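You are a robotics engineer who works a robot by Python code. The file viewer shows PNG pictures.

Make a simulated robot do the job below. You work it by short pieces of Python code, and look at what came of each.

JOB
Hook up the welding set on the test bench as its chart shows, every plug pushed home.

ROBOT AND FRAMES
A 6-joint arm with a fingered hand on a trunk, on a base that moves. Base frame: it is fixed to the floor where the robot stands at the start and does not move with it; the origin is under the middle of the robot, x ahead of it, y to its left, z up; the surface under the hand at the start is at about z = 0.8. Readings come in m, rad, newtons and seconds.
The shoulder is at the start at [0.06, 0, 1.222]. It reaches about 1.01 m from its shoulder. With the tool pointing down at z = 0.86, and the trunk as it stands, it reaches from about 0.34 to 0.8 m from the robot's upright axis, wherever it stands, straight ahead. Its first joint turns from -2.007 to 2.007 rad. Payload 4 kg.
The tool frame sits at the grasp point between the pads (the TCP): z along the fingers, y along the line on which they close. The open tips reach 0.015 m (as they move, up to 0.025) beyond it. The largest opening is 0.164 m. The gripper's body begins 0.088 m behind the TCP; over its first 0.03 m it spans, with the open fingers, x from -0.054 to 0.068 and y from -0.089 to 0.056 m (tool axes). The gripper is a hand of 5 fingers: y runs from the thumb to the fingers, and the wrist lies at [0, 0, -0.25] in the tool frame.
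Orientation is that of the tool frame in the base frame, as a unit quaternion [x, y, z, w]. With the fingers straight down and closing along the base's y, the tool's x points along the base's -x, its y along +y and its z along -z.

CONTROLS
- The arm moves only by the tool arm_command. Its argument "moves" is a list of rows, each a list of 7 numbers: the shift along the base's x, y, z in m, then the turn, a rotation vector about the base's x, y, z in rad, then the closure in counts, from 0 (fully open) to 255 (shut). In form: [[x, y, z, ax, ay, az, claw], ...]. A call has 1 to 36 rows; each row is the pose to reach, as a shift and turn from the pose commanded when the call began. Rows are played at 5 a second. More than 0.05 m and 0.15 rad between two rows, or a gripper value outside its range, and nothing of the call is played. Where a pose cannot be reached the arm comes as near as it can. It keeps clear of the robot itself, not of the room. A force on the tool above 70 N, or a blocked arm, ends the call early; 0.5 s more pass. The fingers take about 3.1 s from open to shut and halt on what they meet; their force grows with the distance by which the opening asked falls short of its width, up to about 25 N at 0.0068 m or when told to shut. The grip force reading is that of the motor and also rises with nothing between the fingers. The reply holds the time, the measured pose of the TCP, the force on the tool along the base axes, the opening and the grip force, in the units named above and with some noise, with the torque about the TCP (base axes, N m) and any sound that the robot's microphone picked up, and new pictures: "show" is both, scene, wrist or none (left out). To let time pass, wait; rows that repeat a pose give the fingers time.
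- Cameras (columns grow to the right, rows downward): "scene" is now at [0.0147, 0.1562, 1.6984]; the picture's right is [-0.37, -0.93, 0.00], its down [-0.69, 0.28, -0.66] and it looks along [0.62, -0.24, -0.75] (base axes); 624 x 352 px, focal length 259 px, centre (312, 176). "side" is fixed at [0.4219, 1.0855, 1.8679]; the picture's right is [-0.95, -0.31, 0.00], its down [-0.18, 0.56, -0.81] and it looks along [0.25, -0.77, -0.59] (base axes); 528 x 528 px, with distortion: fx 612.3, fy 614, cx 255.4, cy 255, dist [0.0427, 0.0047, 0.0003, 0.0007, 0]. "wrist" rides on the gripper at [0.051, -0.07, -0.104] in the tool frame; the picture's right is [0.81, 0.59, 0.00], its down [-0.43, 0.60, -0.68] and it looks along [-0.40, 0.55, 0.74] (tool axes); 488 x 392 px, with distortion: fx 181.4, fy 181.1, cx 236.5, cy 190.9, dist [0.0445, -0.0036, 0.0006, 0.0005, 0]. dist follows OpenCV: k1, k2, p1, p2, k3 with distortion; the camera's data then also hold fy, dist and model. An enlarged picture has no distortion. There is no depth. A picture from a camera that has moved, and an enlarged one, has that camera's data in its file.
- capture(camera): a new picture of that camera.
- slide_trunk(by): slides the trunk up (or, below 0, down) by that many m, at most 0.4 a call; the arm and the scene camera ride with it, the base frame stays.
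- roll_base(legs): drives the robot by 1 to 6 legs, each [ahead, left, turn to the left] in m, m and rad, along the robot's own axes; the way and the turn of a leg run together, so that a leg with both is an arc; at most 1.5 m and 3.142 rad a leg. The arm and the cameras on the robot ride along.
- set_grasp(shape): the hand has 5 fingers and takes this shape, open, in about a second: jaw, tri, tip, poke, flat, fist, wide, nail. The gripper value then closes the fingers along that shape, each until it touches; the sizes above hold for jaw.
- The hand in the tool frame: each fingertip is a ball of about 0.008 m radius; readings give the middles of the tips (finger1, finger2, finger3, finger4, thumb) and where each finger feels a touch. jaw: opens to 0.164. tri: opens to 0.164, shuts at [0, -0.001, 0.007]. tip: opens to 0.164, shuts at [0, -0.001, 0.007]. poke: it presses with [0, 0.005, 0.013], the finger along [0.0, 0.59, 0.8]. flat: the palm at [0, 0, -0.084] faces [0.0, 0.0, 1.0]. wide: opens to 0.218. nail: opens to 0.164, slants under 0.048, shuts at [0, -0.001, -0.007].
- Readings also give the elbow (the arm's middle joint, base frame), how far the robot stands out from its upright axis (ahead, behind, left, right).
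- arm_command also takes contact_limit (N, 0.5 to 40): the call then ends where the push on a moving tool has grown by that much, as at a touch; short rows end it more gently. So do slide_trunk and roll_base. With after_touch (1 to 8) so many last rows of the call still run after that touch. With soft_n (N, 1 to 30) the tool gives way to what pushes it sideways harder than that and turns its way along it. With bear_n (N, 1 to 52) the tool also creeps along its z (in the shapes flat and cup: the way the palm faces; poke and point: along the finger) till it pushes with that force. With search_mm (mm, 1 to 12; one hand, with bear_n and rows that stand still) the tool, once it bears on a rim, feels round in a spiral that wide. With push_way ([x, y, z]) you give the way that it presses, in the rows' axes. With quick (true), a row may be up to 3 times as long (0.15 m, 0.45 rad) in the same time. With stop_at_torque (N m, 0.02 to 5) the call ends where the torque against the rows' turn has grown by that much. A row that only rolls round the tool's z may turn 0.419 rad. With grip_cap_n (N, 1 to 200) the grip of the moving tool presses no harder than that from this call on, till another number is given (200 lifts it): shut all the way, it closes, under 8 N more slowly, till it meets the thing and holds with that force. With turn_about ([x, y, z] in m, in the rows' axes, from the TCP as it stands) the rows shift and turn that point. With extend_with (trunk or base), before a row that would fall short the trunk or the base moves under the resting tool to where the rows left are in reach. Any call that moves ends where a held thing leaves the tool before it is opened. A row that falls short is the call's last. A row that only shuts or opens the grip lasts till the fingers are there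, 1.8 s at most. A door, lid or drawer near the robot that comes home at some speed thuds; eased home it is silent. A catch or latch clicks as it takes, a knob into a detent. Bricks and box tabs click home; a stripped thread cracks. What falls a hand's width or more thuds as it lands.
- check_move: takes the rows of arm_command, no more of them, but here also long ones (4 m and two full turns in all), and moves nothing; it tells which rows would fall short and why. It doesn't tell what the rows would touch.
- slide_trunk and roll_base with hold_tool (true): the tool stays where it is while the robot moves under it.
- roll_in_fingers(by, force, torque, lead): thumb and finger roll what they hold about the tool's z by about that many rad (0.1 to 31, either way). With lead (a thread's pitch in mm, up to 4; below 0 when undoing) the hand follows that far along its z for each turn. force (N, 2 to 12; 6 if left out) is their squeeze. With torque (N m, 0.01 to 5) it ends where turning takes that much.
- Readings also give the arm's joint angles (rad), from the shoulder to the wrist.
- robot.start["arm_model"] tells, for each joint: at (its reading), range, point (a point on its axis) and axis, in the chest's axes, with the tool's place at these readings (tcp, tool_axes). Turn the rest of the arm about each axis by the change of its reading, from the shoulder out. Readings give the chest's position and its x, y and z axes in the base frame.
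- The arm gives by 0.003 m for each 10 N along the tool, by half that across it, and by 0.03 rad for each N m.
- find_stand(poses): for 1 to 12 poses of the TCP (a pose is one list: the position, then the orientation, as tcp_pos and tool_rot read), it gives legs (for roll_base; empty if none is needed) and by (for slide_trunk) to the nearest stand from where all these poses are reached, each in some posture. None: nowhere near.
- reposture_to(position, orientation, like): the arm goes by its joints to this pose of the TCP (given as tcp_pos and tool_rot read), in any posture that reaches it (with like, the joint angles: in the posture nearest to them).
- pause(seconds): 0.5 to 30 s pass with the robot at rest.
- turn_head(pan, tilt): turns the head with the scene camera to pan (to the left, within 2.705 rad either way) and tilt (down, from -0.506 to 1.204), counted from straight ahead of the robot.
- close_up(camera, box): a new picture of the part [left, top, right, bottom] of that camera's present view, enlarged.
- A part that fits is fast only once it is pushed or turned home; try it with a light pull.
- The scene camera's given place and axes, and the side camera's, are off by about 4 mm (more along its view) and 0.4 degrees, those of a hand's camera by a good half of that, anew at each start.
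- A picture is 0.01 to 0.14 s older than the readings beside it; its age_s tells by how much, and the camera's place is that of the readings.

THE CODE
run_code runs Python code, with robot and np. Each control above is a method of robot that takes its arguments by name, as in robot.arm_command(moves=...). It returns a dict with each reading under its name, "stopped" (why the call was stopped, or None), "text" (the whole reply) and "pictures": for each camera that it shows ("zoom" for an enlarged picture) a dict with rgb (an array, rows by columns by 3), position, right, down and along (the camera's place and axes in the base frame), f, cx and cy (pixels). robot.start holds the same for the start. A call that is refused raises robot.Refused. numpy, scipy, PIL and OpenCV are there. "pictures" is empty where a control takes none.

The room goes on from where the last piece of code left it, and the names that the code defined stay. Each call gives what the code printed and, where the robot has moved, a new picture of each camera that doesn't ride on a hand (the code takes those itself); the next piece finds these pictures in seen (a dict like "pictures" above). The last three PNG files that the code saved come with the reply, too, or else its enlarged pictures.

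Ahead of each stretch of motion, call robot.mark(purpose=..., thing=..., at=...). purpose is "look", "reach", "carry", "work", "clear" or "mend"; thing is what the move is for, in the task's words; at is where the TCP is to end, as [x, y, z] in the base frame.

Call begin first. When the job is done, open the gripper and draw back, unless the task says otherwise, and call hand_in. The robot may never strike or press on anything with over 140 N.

Request:
begin()

```text
The code runs in /workdir/runs/start0.
time: 0.0
tcp_pos: [0.3701, -0.3113, 1.2411]
tool_rot: [-0.002, 1.0, 0.0, 0.0]
wrist_force: [0.2, 1.8, -0.3]
wrist_torque: [-0.03, -0.03, 0.01]
width: 0.164
finger_force: 0.0
shape: jaw
fingertips: [[0.0847, -0.0276, 0.0069], [0.053, 0.0732, 0.0071], [-0.0529, 0.0733, 0.0075], [-0.0852, -0.0278, 0.0068], [-0.0006, -0.0899, 0.0073]]
joint angles: [0.785, 0.009, 0.0, 1.862, 0.0, 1.271, -2.356]
elbow: [0.0874, -0.0281, 1.5746]
trunk travel left (down, up): [-0.75, 0.24]
robot x, y, heading: [0.0032, 0.0004, 0.001]
stands out: [0.468, 0.308, 0.308, 0.41]
chest position: [0.0003, -0.0002, 1.2208]
chest axes: [[1.0, 0.0, -0.0005], [0.0, 1.0, 0.0], [0.0005, 0.0, 1.0]]
head pan, tilt: [-0.377, 0.843]
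at 0 s; pictures: scene, side
```

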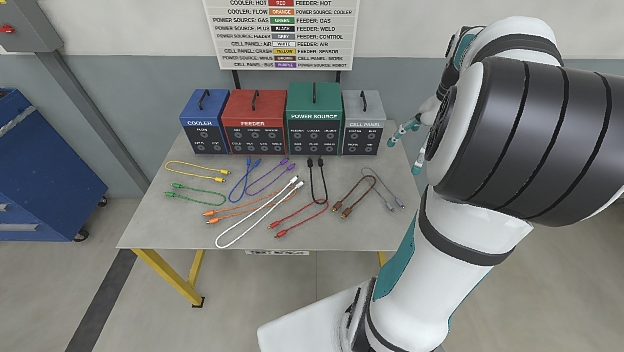

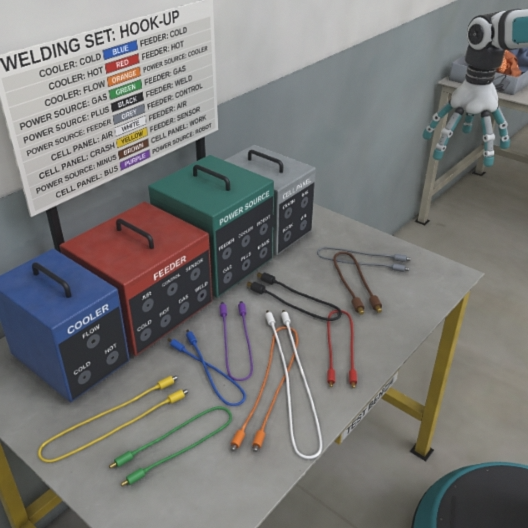

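```python
from PIL import Image
import json
print(robot.start.keys())
print({k:v for k,v in robot.start.items() if k not in('pictures','text')})
for k,p in robot.start['pictures'].items():
    print(k,{a:b for a,b in p.items() if a!='rgb'})
def sv(p,name,scale=1):
    im=Image.fromarray(p['rgb'])
    if scale!=1: im=im.resize((int(im.width*scale),int(im.height*scale)),Image.LANCZOS)
    im.save(name)
r=robot.close_up(camera='side',box=[0,0,230,230]); z=r['pictures']['zoom']; print({a:b for a,b in z.items() if a!='rgb'}, z['rgb'].shape); sv(z,'a.png')
r=robot.close_up(camera='scene',box=[170,70,290,170]); z=r['pictures']['zoom']; print({a:b for a,b in z.items() if a!='rgb'}, z['rgb'].shape); sv(z,'b.png')
r=robot.close_up(camera='scene',box=[280,70,400,170]); z=r['pictures']['zoom']; sv(z,'c.png')
```

```text
dict_keys(['stopped', 'text', 'time', 'tcp_pos', 'tool_rot', 'wrist_force', 'wrist_torque', 'width', 'finger_force', 'shape', 'fingertips', 'joint angles', 'elbow', 'trunk travel left (down, up)', 'robot x, y, heading', 'stands out', 'chest position', 'chest axes', 'head pan, tilt', 'pictures', 'arm_model'])
{'stopped': None, 'time': 0.0, 'tcp_pos': [0.3701, -0.3113, 1.2411], 'tool_rot': [-0.002, 1.0, 0.0, 0.0], 'wrist_force': [0.2, 1.8, -0.3], 'wrist_torque': [-0.03, -0.03, 0.01], 'width': 0.164, 'finger_force': 0.0, 'shape': 'jaw', 'fingertips': [[0.0847, -0.0276, 0.0069], [0.053, 0.0732, 0.0071], [-0.0529, 0.0733, 0.0075], [-0.0852, -0.0278, 0.0068], [-0.0006, -0.0899, 0.0073]], 'joint angles': [0.785, 0.009, 0.0, 1.862, 0.0, 1.271, -2.356], 'elbow': [0.0874, -0.0281, 1.5746], 'trunk travel left (down, up)': [-0.75, 0.24], 'robot x, y, heading': [0.0032, 0.0004, 0.001], 'stands out': [0.468, 0.308, 0.308, 0.41], 'chest position': [0.0003, -0.0002, 1.2208], 'chest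 axes': [[1.0, 0.0, -0.0005], [0.0, 1.0, 0.0], [0.0005, 0.0, 1.0]], 'head pan, tilt': [-0.377, 0.843], 'arm_model': {'at': [0.78592, 0.00942, 0.0, 1.86174, -0.00017, 1.27043, -2.35672], 'range': [[-1.95477, 1.95477], [-0.31416, 2.70526], [0.0, 0.0], [0.03491, 2.56563], [-2.86234, 2.86234], [-1.41372, 1.41372], [-3.00197, 3.00197]], 'point': [[0.0594, 0.0, -0.0996], [0.0594, 0.0, 0.0004], [0.06, -0.0007, 0.1062], [0.0891, -0.0299, 0.3528], [0.1845, -0.1255, 0.3517], [0.3701, -0.3112, 0.2705], [0.3702, -0.3112, 0.2005]], 'axis': [[0.0005, 0.0, -1.0], [0.7075, 0.7067, 0.0004], [0.0, 0.0, 0.0], [0.7075, 0.7067, 0.0004], [0.6752, -0.6758, -0.2955], [0.7075, 0.7067, 0.0002], [0.0004, -0.0001, -1.0]], 'slides': [False, False, False, False, False, False, False], 'tcp': [0.3702, -0.3113, 0.0205], 'tool_axes': [[-1.0, 0.0001, -0.0004], [0.0001, 1.0, -0.0001], [0.0004, -0.0001, -1.0]]}}
scene {'position': array([0.0147, 0.1562, 1.6984]), 'right': array([-3.685e-01, -9.296e-01,  2.000e-04]), 'down': array([-0.6949,  0.2753, -0.6644]), 'along': array([ 0.6176, -0.2449, -0.7474]), 'f': 258.8, 'cx': 312.0, 'cy': 176.0, 'age_s': 0.039}
wrist {'position': array([ 0.3203, -0.3815,  1.3456]), 'right': array([-0.809 ,  0.5878, -0.    ]), 'down': array([0.4326, 0.5952, 0.6772]), 'along': array([ 0.3981,  0.5479, -0.7358]), 'f': 181.4, 'cx': 236.5, 'cy': 190.9, 'fy': 181.1, 'dist': array([ 0.0445, -0.0036,  0.0006,  0.0005,  0.    ]), 'model': 'radial', 'age_s': 0.035}
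side {'position': array([0.4219, 1.0855, 1.8679]), 'right': array([-0.9494, -0.3141,  0.    ]), 'down': array([-0.1839,  0.5559, -0.8106]), 'along': array([ 0.2546, -0.7696, -0.5856]), 'f': 612.3, 'cx': 255.4, 'cy': 255.0, 'fy': 614.0, 'dist': array([0.0427, 0.0047, 0.0003, 0.0007, 0.    ]), 'model': 'radial', 'age_s': 0.031}
{'position': array([0.4219, 1.0855, 1.8679]), 'right': array([-0.9494, -0.3141,  0.    ]), 'down': array([-0.1839,  0.5559, -0.8106]), 'along': array([ 0.2546, -0.7696, -0.5856]), 'f': 1415.5, 'cx': 586.5, 'cy': 584.3, 'age_s': 0.031} (528, 528, 3)
{'position': array([0.0147, 0.1562, 1.6984]), 'right': array([-3.685e-01, -9.296e-01,  2.000e-04]), 'down': array([-0.6949,  0.2753, -0.6644]), 'along': array([ 0.6176, -0.2449, -0.7474]), 'f': 911.0, 'cx': 600.6, 'cy': 373.1, 'age_s': 0.039} (352, 624, 3)
at 0 s; pictures: a.png, b.png, c.png
```

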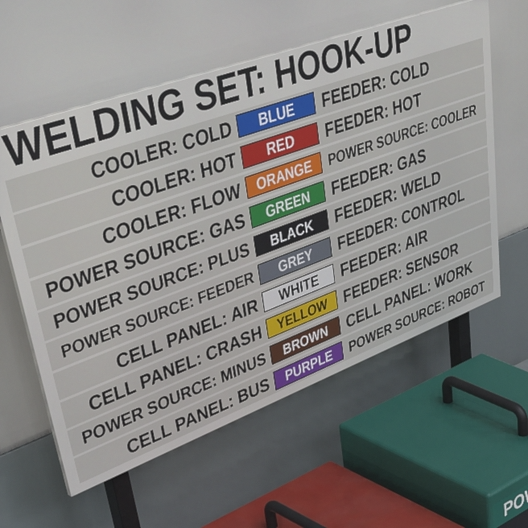

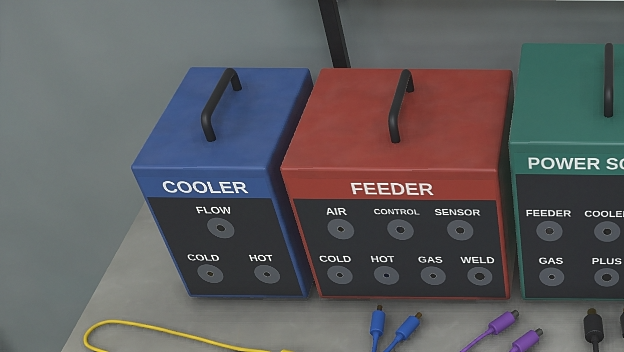

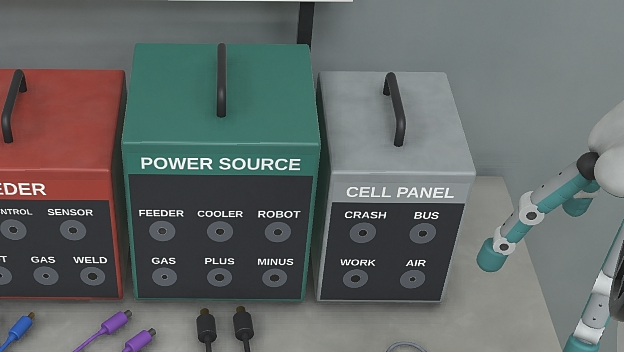

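```python
def zoom(cam,box,name=None,scale=1):
    r=robot.close_up(camera=cam,box=box); z=r['pictures']['zoom']
    if name: sv(z,name,scale)
    return z
Z={}
Z['s1']=zoom('scene',[150,140,290,220],'a.png',2)
Z['s2']=zoom('scene',[200,170,340,255],'b.png',2)
Z['s3']=zoom('scene',[290,145,420,225],'c.png',2)
```

```text
at 0 s; pictures: a.png, b.png, c.png
```

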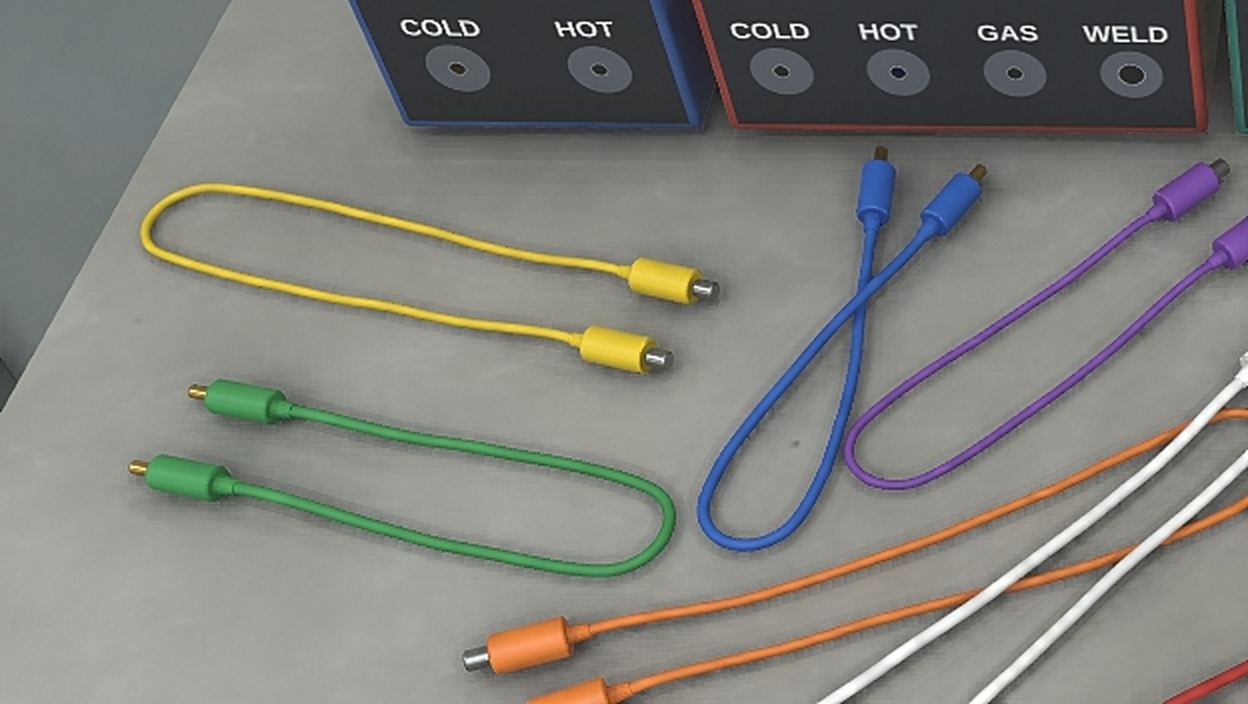

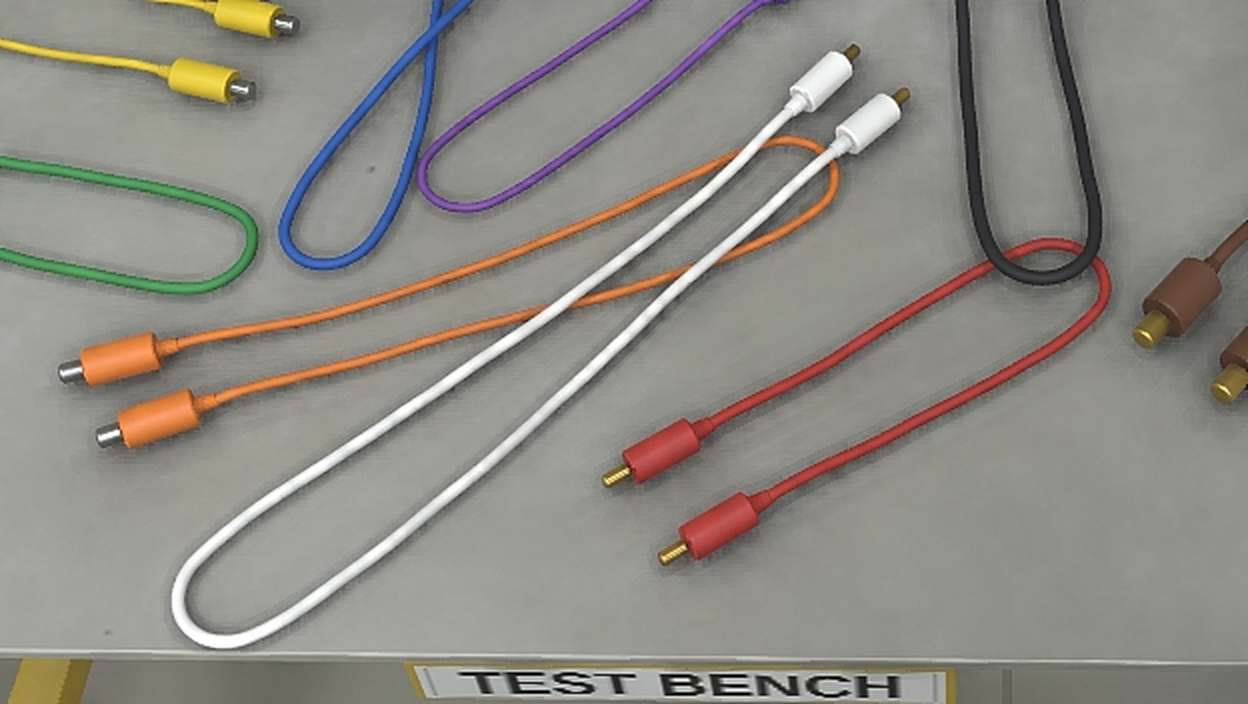

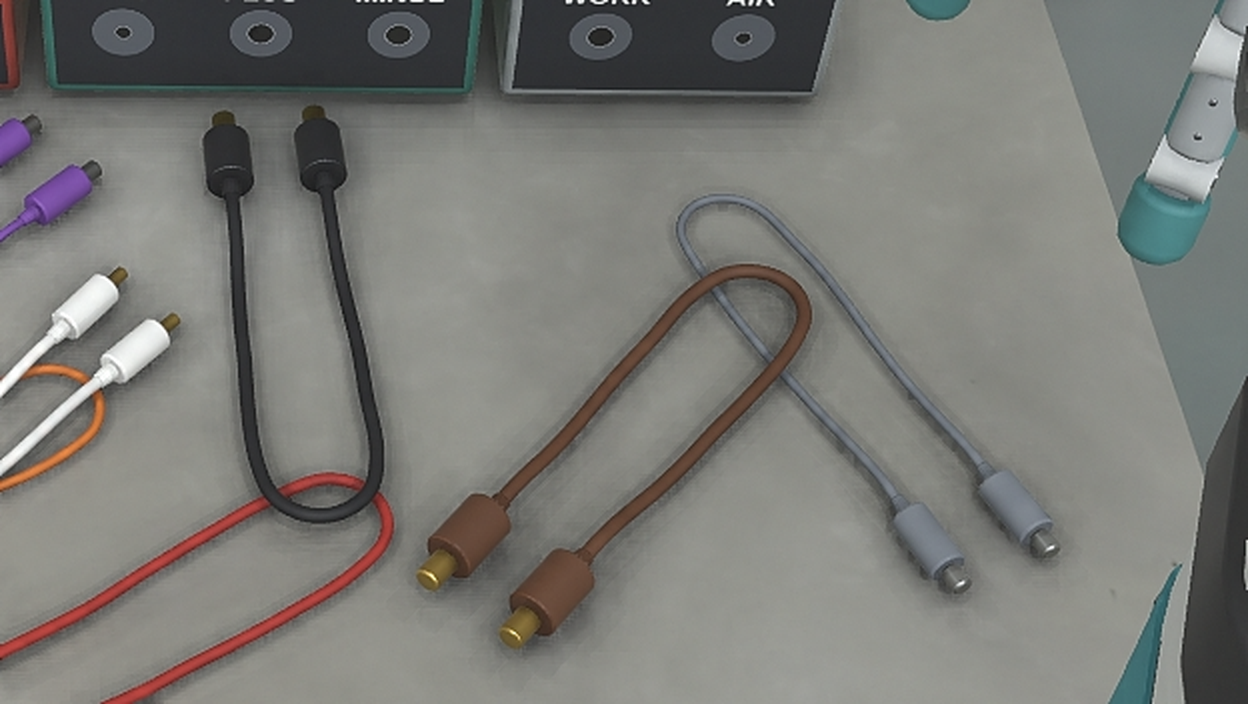

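```python
Z['d1']=zoom('side',[90,350,270,500],'a.png',2)
Z['d2']=zoom('side',[160,260,310,390],'b.png',2)
Z['d3']=zoom('side',[290,240,430,400],'c.png',2)
```

```text
at 0 s; pictures: a.png, b.png, c.png
```

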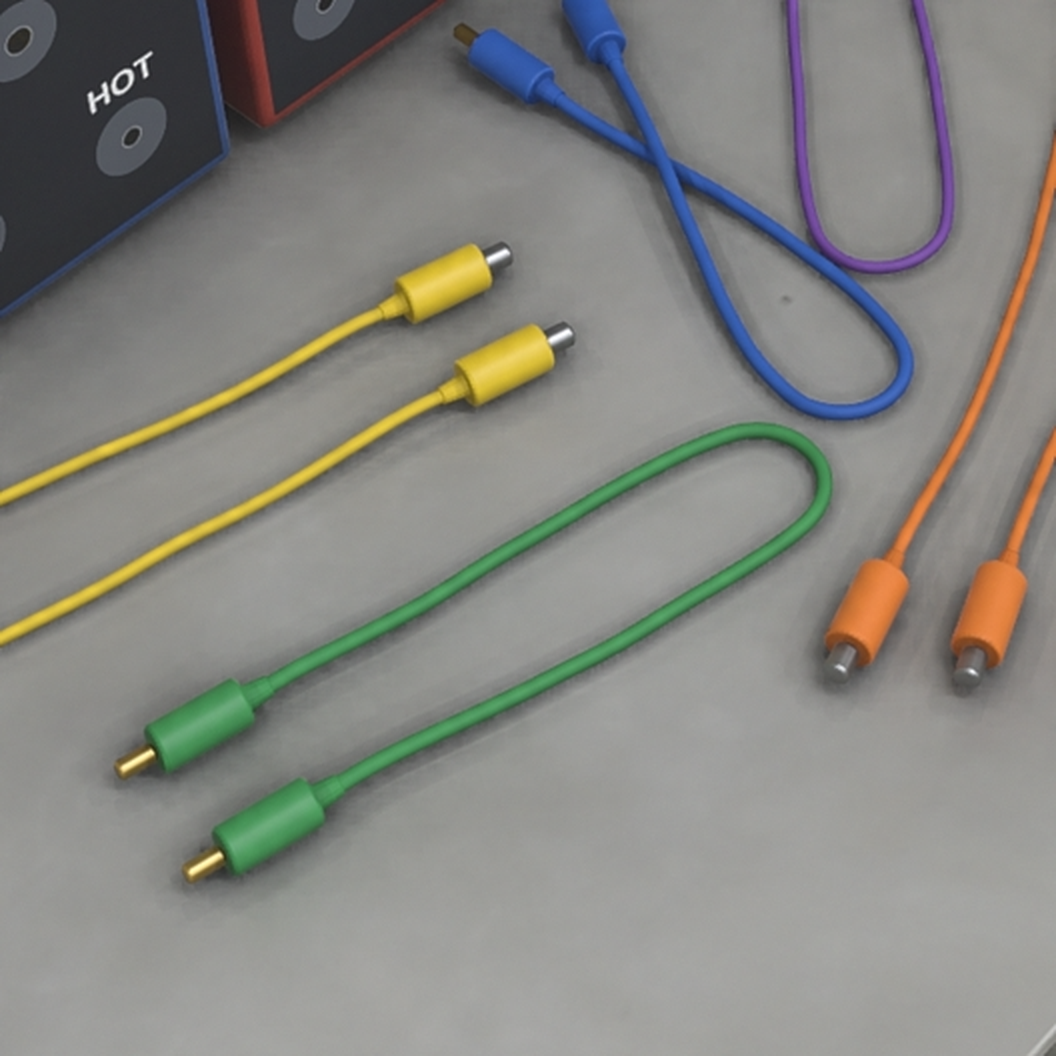

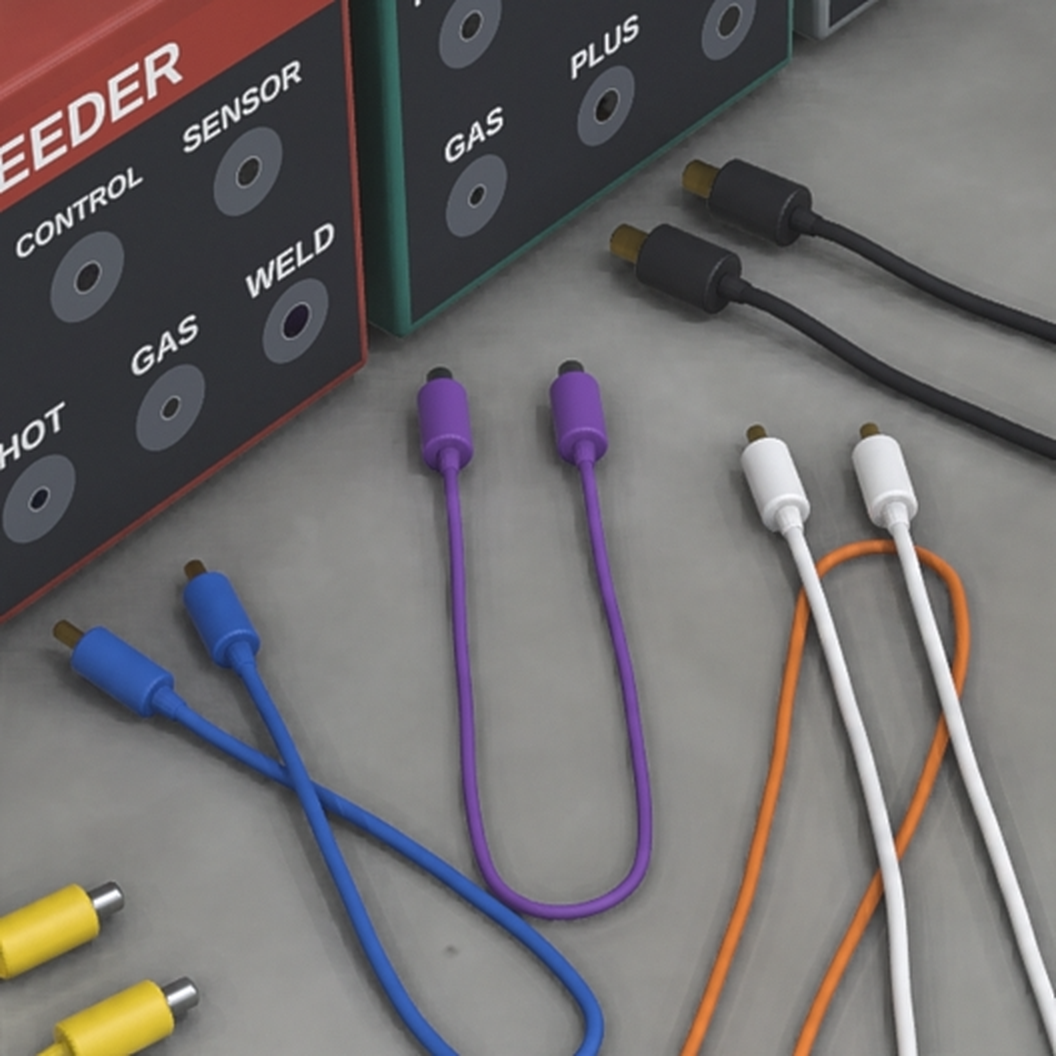

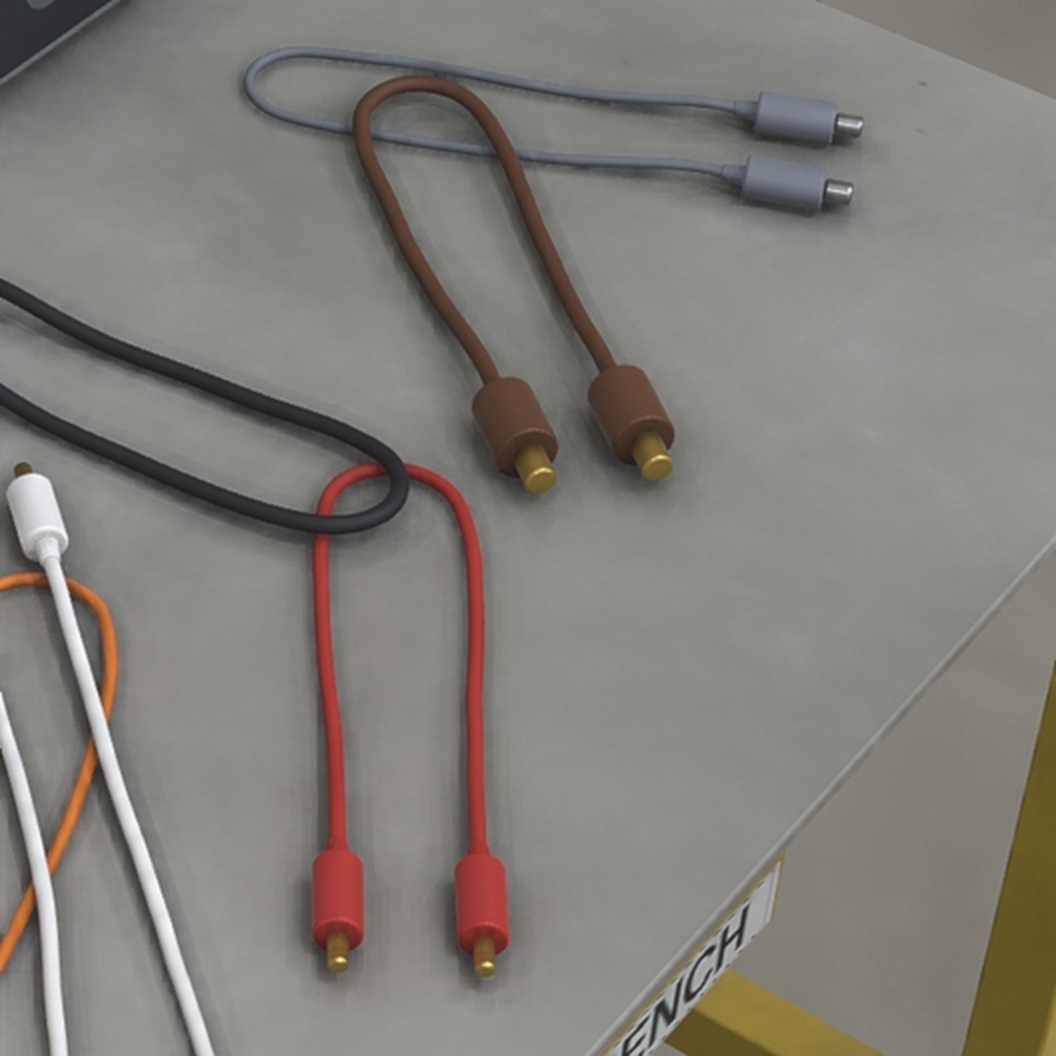

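```python
import cv2, time
from scipy.spatial.transform import Rotation as Rot
from scipy.optimize import least_squares
np.set_printoptions(precision=4,suppress=True,linewidth=160)
def camR(c):
    R=np.array([c['right'],c['down'],c['along']],float)
    U,S,Vt=np.linalg.svd(R); return U@Vt
def proj(c,P):
    P=np.atleast_2d(P); q=(P-np.array(c['position']))@camR(c).T
    x=q[:,0]/q[:,2]; y=q[:,1]/q[:,2]
    if 'dist' in c and c['dist'] is not None:
        k1,k2,p1,p2,k3=c['dist']; r2=x*x+y*y; g=1+k1*r2+k2*r2**2+k3*r2**3
        x,y=x*g+2*p1*x*y+p2*(r2+2*x*x), y*g+p1*(r2+2*y*y)+2*p2*x*y
    return np.stack([c['cx']+c['f']*x,c['cy']+c.get('fy',c['f'])*y],1)
def ray(c,u,v):
    x=(u-c['cx'])/c['f']; y=(v-c['cy'])/c.get('fy',c['f'])
    if 'dist' in c and c['dist'] is not None:
        x,y=cv2.undistortPointsIter(np.array([[[x,y]]],float),np.eye(3),np.array(c['dist']),None,None,(3,50,1e-9)).ravel()
    d=camR(c).T@np.array([x,y,1.]); return np.array(c['position'],float),d/np.linalg.norm(d)
def onz(c,u,v,z):
    o,d=ray(c,u,v); return o+d*(z-o[2])/d[2]
def tri(rays):
    A=np.zeros((3,3));b=np.zeros(3)
    for o,d in rays:
        M=np.eye(3)-np.outer(d,d);A+=M;b+=M@o
    P=np.linalg.solve(A,b)
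    return P,[float(np.linalg.norm(np.cross(P-o,d))) for o,d in rays]
def mosaic(cam,box,k=6):
    W,H={'scene':(624,352),'side':(528,528),'wrist':(488,392)}[cam]
    w,h=W/k,H/k
    nx=int(np.ceil((box[2]-box[0])/(w*0.88))); ny=int(np.ceil((box[3]-box[1])/(h*0.88)))
    xs=np.linspace(box[0],box[2]-w,nx) if nx>1 else [box[0]]; ys=np.linspace(box[1],box[3]-h,ny) if ny>1 else [box[1]]
    tiles=[zoom(cam,[float(x),float(y),float(x+w),float(y+h)]) for y in ys for x in xs]
    t0=tiles[0]; c={a:b for a,b in t0.items() if a!='rgb'}
    f=t0['f']
    OW=int((box[2]-box[0])*k); OH=int((box[3]-box[1])*k)
    acc=np.zeros((OH,OW,3),np.float32); wt=np.zeros((OH,OW),np.float32)
    wy=np.minimum(np.arange(H)+1,H-np.arange(H)); wx=np.minimum(np.arange(W)+1,W-np.arange(W)); ww=np.minimum(np.minimum.outer(wy,wx),30).astype(np.float32)
    for t in tiles:
        s=f/t['f']; M=np.array([[s,0,c['cx']-s*t['cx']],[0,s,c['cy']-s*t['cy']]],float)
        a=cv2.warpAffine(t['rgb'].astype(np.float32),M,(OW,OH),flags=cv2.INTER_CUBIC,borderMode=cv2.BORDER_REPLICATE); m=cv2.warpAffine(ww,M,(OW,OH))
        acc+=a*m[...,None]; wt+=m
    c['rgb']=np.clip(acc/np.maximum(wt,1e-6)[...,None],0,255).astype(np.uint8)
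    return c
t=time.time()
M1=mosaic('scene',[150,105,420,260]); print(time.time()-t)
M2=mosaic('side',[20,180,430,500],k=4); print(time.time()-t)
for m in (M1,M2): print({a:b for a,b in m.items() if a!='rgb'})
sv(M1,'a.png'); sv(M2,'b.png')
```

```text
9.78083324432373
24.52734637260437
{'position': array([0.0147, 0.1562, 1.6984]), 'right': array([-0.3685, -0.9296,  0.0002]), 'down': array([-0.6949,  0.2753, -0.6644]), 'along': array([ 0.6176, -0.2449, -0.7474]), 'f': 1551.9, 'cx': 971.6, 'cy': 425.8, 'age_s': 0.039}
{'position': array([0.4219, 1.0855, 1.8679]), 'right': array([-0.9494, -0.3141,  0.    ]), 'down': array([-0.1839,  0.5559, -0.8106]), 'along': array([ 0.2546, -0.7696, -0.5856]), 'f': 2460.5, 'cx': 941.8, 'cy': 300.0, 'age_s': 0.031}
at 0 s; pictures: a.png, b.png
```

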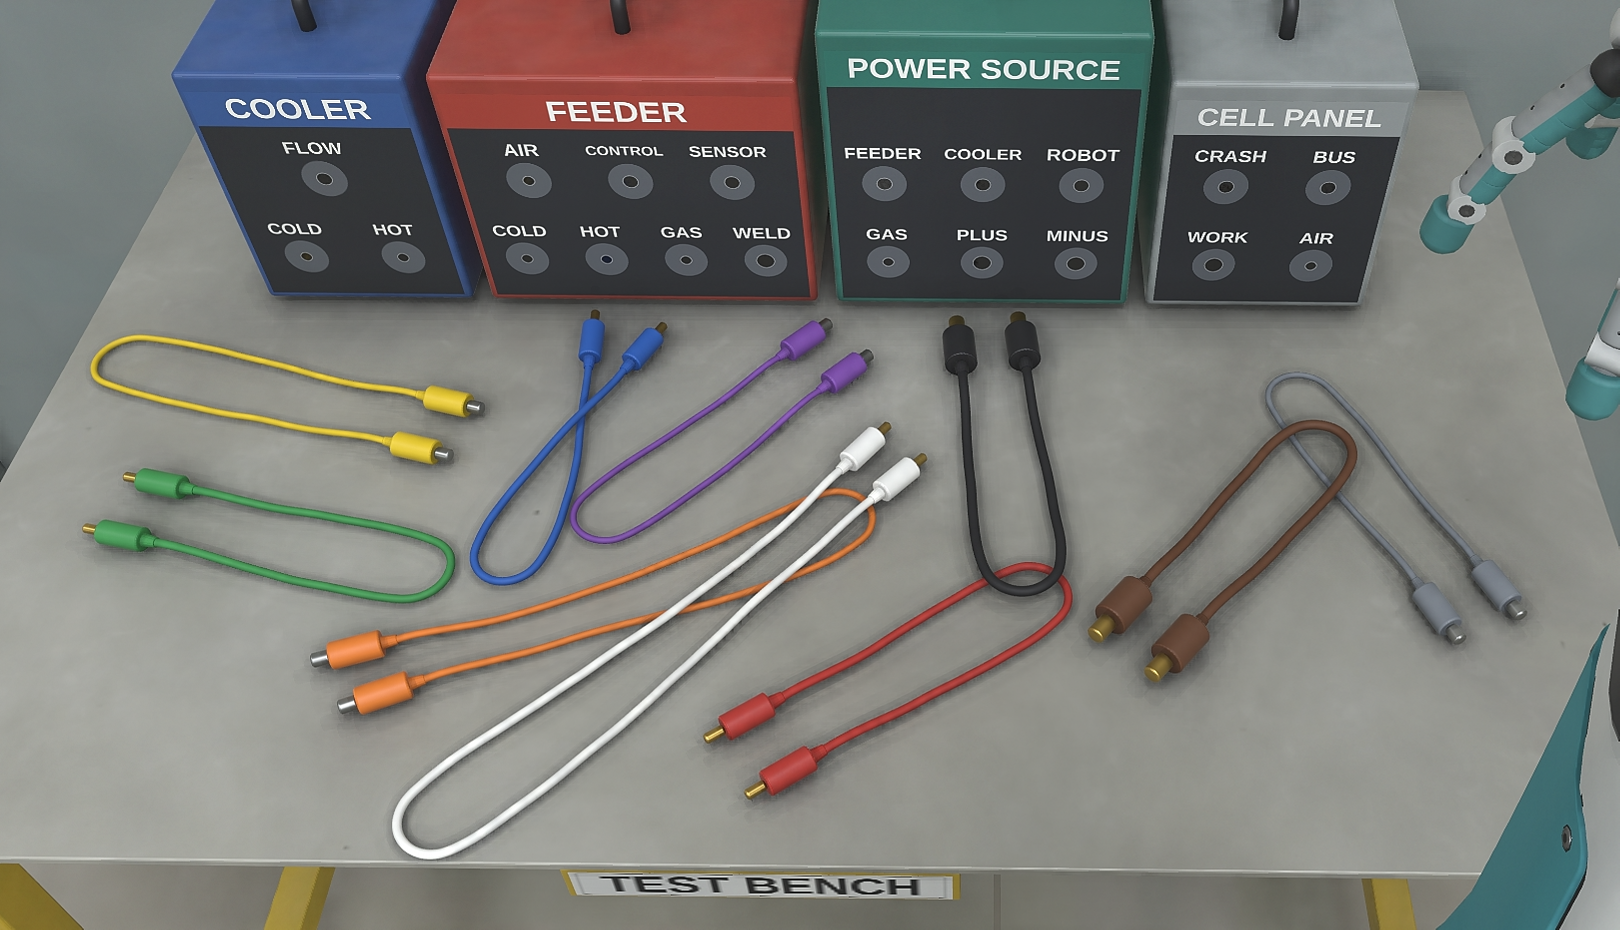

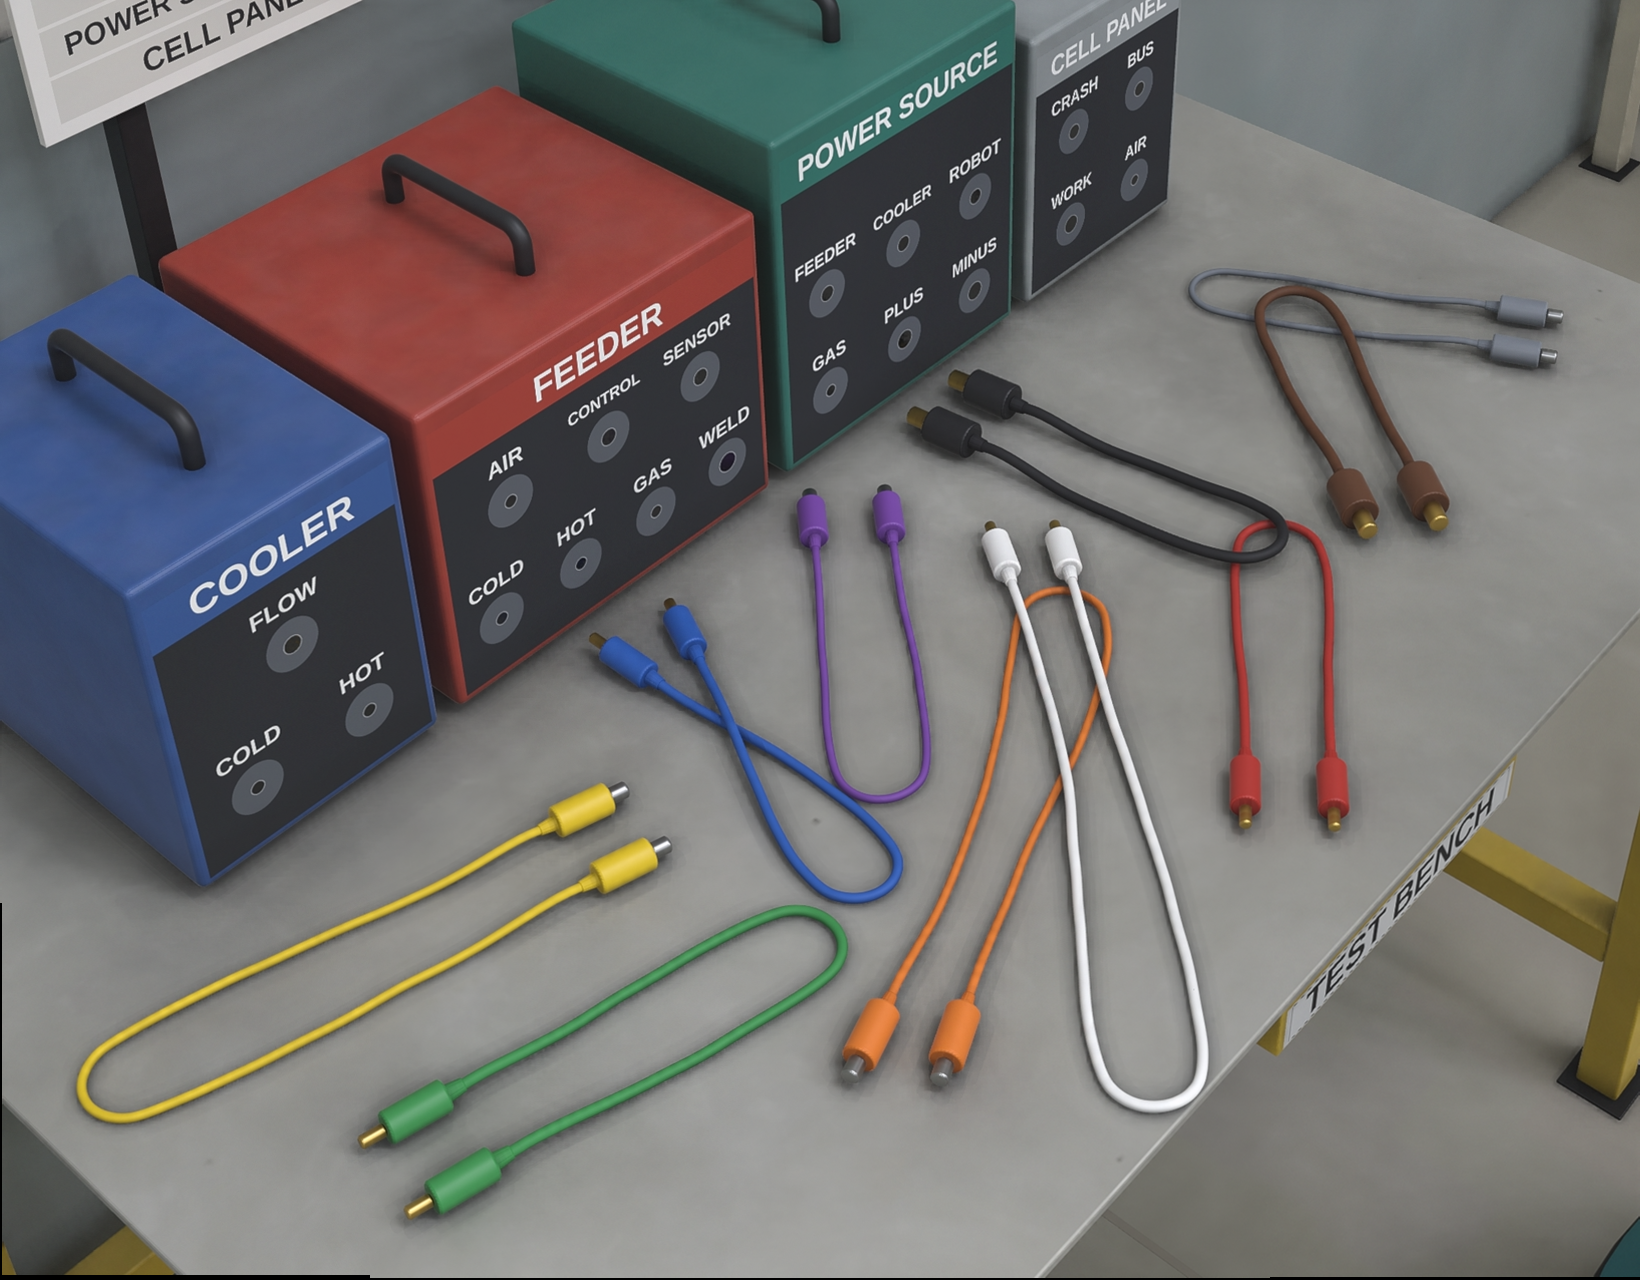

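```python
S1={'C.FLOW':(324,179),'C.COLD':(306,257),'C.HOT':(403,258),'F.AIR':(528,181),'F.CONTROL':(630,182),'F.SENSOR':(732,183),'F.COLD':(527,259),'F.HOT':(606,259),'F.GAS':(686,260),'F.WELD':(765,261),
'P.FEEDER':(884,184),'P.COOLER':(982,185),'P.ROBOT':(1081,186),'P.GAS':(888,262),'P.PLUS':(982,263),'P.MINUS':(1075,264),'L.CRASH':(1226,187),'L.BUS':(1328,188),'L.WORK':(1213,265),'L.AIR':(1311,266)}
S2={'C.FLOW':(292,643),'C.COLD':(257,787),'C.HOT':(369,709),'F.AIR':(511,500),'F.CONTROL':(608,436),'F.SENSOR':(700,376),'F.COLD':(502,618),'F.HOT':(580,563),'F.GAS':(655,511),'F.WELD':(727,461),
'P.FEEDER':(827,293),'P.COOLER':(903,243),'P.ROBOT':(975,196),'P.GAS':(830,390),'P.PLUS':(904,339),'P.MINUS':(974,290),'L.CRASH':(1073,131),'L.BUS':(1139,89),'L.WORK':(1070,224),'L.AIR':(1134,179)}
def ring(c,uv,rad=34):
    g=c['rgb'].astype(np.float32).mean(2); g=cv2.GaussianBlur(g,(0,0),0.8)
    from scipy.ndimage import map_coordinates
    u,v=uv; pts=[]
    for a in np.linspace(0,2*np.pi,72,endpoint=False):
        rr=np.arange(rad*0.38,rad,0.25); p=map_coordinates(g,[v+rr*np.sin(a),u+rr*np.cos(a)],order=1)
        d=np.gradient(p); d[p>115]=0
        d[:6]=0
        thr=0.5*d.min()
        i=np.argmax((d<thr)); 
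        while i+1<len(d) and d[i+1]<d[i]: i+=1
        pts.append((u+rr[i]*np.cos(a),v+rr[i]*np.sin(a)))
    pts=np.array(pts,np.float32)
    for it in range(5):
        e=cv2.fitEllipse(pts); (x,y),(A,B),th=e; th=np.radians(th)
        q=(pts-[x,y])@np.array([[np.cos(th),-np.sin(th)],[np.sin(th),np.cos(th)]]); res=np.abs(np.hypot(q[:,0]/(A/2),q[:,1]/(B/2))-1)
        pts=pts[res<max(0.03,np.percentile(res,85))]
    return e,len(pts),res.std()
SK={};E1={};E2={}
for k in S1:
    e1,n1,s1=ring(M1,S1[k]); e2,n2,s2=ring(M2,S2[k],38)
    E1[k]=e1;E2[k]=e2
    P,res=tri([ray(M1,*e1[0]),ray(M2,*e2[0])]); SK[k]=P
    print(k,np.round(np.array(e1[0])-S1[k],1),np.round(np.array(e2[0])-S2[k],1),np.round(e1[1],1),P,np.round(res,4))
```

```text
C.FLOW [ 0.  -1.1] [0.  1.1] [32.1 48.5] [1.0613 0.2739 0.937 ] [0.0006 0.0006]
C.COLD [ 1.2 -5.2] [-3.7 -4.2] [38.7 47.9] [1.0787 0.3088 0.8586] [0.0005 0.0005]
C.HOT [ 0.  -1.6] [-3.  -4.7] [31.  44.7] [1.0477 0.2375 0.8584] [0.0014 0.0014]
F.AIR [ 0.5 -1.2] [-0.9  0.5] [33.4 46.8] [1.0026 0.1288 0.9365] [0.0002 0.0002]
F.CONTROL [ 0.2 -1.4] [-5.2 -5.7] [34.5 45.8] [0.9763 0.0557 0.9368] [0.0022 0.0022]
F.SENSOR [-0.  -2.2] [-3.1 -5.9] [36.5 45.6] [ 0.9456 -0.0162  0.9378] [0.0018 0.0018]
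F.COLD [ 0.4 -5.4] [-3.3 -4.9] [39.1 46.7] [1.0111 0.1446 0.8592] [0.0002 0.0002]
F.HOT [ 0.4 -0.3] [-3.1 -7.8] [30.6 43.6] [0.9864 0.0857 0.8587] [0.0027 0.0027]
F.GAS [-0.9 -6.6] [-1.3 -6.7] [41.6 49.2] [0.9622 0.0271 0.8616] [0. 0.]
F.WELD [ 1.9 -5.3] [-4.9 -7.4] [40.8 45.6] [ 0.9409 -0.0344  0.8585] [0.0014 0.0014]
P.FEEDER [-0.  -0.8] [-4.6 -4.2] [34.7 44.7] [ 0.903  -0.1242  0.9357] [0.0021 0.0021]
P.COOLER [ 0.5 -0.9] [-5.3 -6.4] [34.8 44.5] [ 0.8752 -0.1944  0.9361] [0.0031 0.0031]
P.ROBOT [-0.  -1.1] [ 2.1 -1.2] [34.9 44.8] [ 0.8418 -0.2615  0.9373] [0.0005 0.0005]
P.GAS [ 0.7 -6. ] [ 0.1 -0.4] [42.9 45.1] [ 0.9012 -0.1236  0.8579] [0.0016 0.0016]
P.PLUS [ 1.3 -5. ] [-2.8 -5.9] [39.3 46.4] [ 0.8745 -0.195   0.8578] [0.001 0.001]
P.MINUS [ 0.5 -1. ] [ 7.8 -4.6] [31.5 42.3] [ 0.8365 -0.2587  0.8634] [0.0011 0.0011]
L.CRASH [ 1.7 -6. ] [-2.2 -3.5] [41.6 52.2] [ 0.8054 -0.368   0.9362] [0.0002 0.0002]
L.BUS [-0.2 -1. ] [4.9 0.3] [34.2 46. ] [ 0.7687 -0.4338  0.9379] [0.0003 0.0003]
L.WORK [ 2.2 -6.9] [-1.6 -1.1] [40.8 50.7] [ 0.8051 -0.3675  0.8557] [0.0012 0.0012]
L.AIR [ 0.8 -8. ] [5.5 4.8] [42.5 51.8] [ 0.77   -0.4345  0.859 ] [0.0042 0.0042]
at 0 s; pictures: none, as the robot has not moved
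```

```python
from scipy import ndimage as ndi
def disc(c,uv,R=36):
    u,v=int(uv[0]),int(uv[1]); sub=c['rgb'][v-R:v+R+1,u-R:u+R+1].astype(np.float32)
    k=4
    g=cv2.resize(cv2.GaussianBlur(sub.mean(2),(0,0),0.8),None,fx=k,fy=k,interpolation=cv2.INTER_CUBIC)
    yy,xx=np.mgrid[:g.shape[0],:g.shape[1]]; xx=(xx+.5)/k-.5; yy=(yy+.5)/k-.5; rr=np.hypot(xx-R,yy-R)
    hi=np.median(g[(rr>R*0.3)&(rr<R*0.4)]); lo=np.percentile(g[rr>R*.75],35)
    m=g>(hi+lo)/2
    m=ndi.binary_fill_holes(m|(rr<R*.3)); m=ndi.binary_opening(m,iterations=12)|(m&ndi.binary_dilation(ndi.binary_opening(m,iterations=12),iterations=5))
    lab,n=ndi.label(m); m=lab==lab[R*k,R*k]
    cs,_=cv2.findContours(m.astype(np.uint8),cv2.RETR_EXTERNAL,cv2.CHAIN_APPROX_NONE); e=cv2.fitEllipse(cs[0])
    return ((e[0][0]+.5)/k-.5+u-R,(e[0][1]+.5)/k-.5+v-R),(e[1][0]/k,e[1][1]/k),e[2]
for k in S1:
    e1=disc(M1,S1[k],32); e2=disc(M2,S2[k],36)
    E1[k]=e1;E2[k]=e2
    P,res=tri([ray(M1,*e1[0]),ray(M2,*e2[0])]); SK[k]=P
    print(k,np.round(np.array(e1[0])-S1[k],1),np.round(np.array(e2[0])-S2[k],1),np.round(e1[1],1),np.round(e2[1],1),P,np.round(res,4))
A=np.array(list(SK.values())); c0=A.mean(0); U,S,Vt=np.linalg.svd(A-c0); print(Vt,(A-c0)@Vt[2])
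```

```text
C.FLOW [ 0.1 -0.9] [-0.2  0.7] [31.7 48.6] [40.9 64.9] [1.0614 0.2738 0.9369] [0.0004 0.0004]
C.COLD [ 0.3 -1.2] [ 0.3 -0.3] [28.7 46. ] [38.8 64.8] [1.0755 0.3101 0.8575] [0.0003 0.0003]
C.HOT [ 0.  -1.3] [-0.1  0.4] [29.3 45.2] [36.7 61.6] [1.0464 0.2381 0.8573] [0.0002 0.0002]
F.AIR [ 0.5 -1.1] [-0.9  0.4] [33.1 46.6] [36.4 59.3] [1.0027 0.1288 0.9365] [0.0001 0.0001]
F.CONTROL [ 0.2 -1.2] [-0.   0.2] [33.8 45.7] [34.3 56.9] [0.9734 0.0567 0.9363] [0. 0.]
F.SENSOR [-0.2 -1.2] [-0.3  0.1] [34.3 45.2] [32.2 54.8] [ 0.9441 -0.0153  0.9361] [0.0001 0.0001]
F.COLD [-0.  -1.1] [-0.7 -0.4] [30.1 44.2] [34.2 58.1] [1.009  0.1458 0.857 ] [0. 0.]
F.HOT [ 0.4 -0.4] [ 0.4 -0.2] [30.5 43.6] [32.7 56.2] [0.985  0.0866 0.8568] [0.0001 0.0001]
F.GAS [-0.2 -0.6] [ 0.5 -0.2] [30.9 43.1] [31.2 54.5] [0.961  0.0275 0.8567] [0.0002 0.0002]
F.WELD [ 0.3 -0.9] [-0.1  0.3] [31.2 42.8] [29.8 52.9] [ 0.937  -0.0316  0.8565] [0.0003 0.0003]
P.FEEDER [-0.1 -0.9] [-0.5 -0.1] [34.7 44.5] [29.5 52.3] [ 0.9004 -0.123   0.9358] [0.0003 0.0003]
P.COOLER [ 0.4 -1. ] [-0.3 -0. ] [34.8 44.4] [27.8 50.8] [ 0.8721 -0.1927  0.9356] [0.0005 0.0005]
P.ROBOT [-0.1 -1. ] [-0.4 -0.2] [34.7 44.6] [26.3 49.3] [ 0.8438 -0.2625  0.9354] [0.0006 0.0006]
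P.GAS [-0.2 -0.8] [-0.  -0.2] [31.4 42.5] [27.7 50.8] [ 0.9001 -0.1227  0.8562] [0.0005 0.0005]
P.PLUS [-0.5 -0.9] [ 0.  -0.4] [31.5 42.4] [26.3 49.3] [ 0.8717 -0.1923  0.8561] [0.0006 0.0006]
P.MINUS [ 0.4 -1. ] [0.  0.1] [31.4 42.5] [24.9 48. ] [ 0.8435 -0.2621  0.8558] [0.0007 0.0007]
L.CRASH [-0.4 -0.8] [ 0.3 -0.1] [34.4 45.3] [24.3 47.8] [ 0.8023 -0.3648  0.9352] [0.0008 0.0008]
L.BUS [-0.2 -0.9] [-0.4 -0.9] [33.9 46. ] [22.9 46.6] [ 0.773  -0.437   0.9351] [0.0009 0.0009]
L.WORK [ 0.1 -0.8] [ 0.1 -0.6] [31.1 43. ] [23.1 46.2] [ 0.802  -0.3643  0.8556] [0.0009 0.0009]
L.AIR [-0.6 -0.9] [-0.2  0.3] [30.7 43.7] [21.9 45.2] [ 0.7726 -0.4366  0.8554] [0.0011 0.0011]
[[-0.3758 -0.9266  0.0149]
 [-0.0115 -0.0114 -0.9999]
 [-0.9266  0.376   0.0064]] [ 0.      0.0001  0.     -0.     -0.     -0.     -0.     -0.0001 -0.     -0.     -0.      0.      0.     -0.      0.     -0.     -0.      0.      0.
  0.    ]
at 0 s; pictures: none, as the robot has not moved
```

```python
H1=zoom('side',[410,40,528,180],'a.png',2)
H2=zoom('scene',[370,10,500,190],'b.png',2)
w=robot.capture(camera='wrist')['pictures']['wrist']; sv(w,'c.png',2)
```

```text
at 0 s; pictures: a.png, b.png, c.png
```

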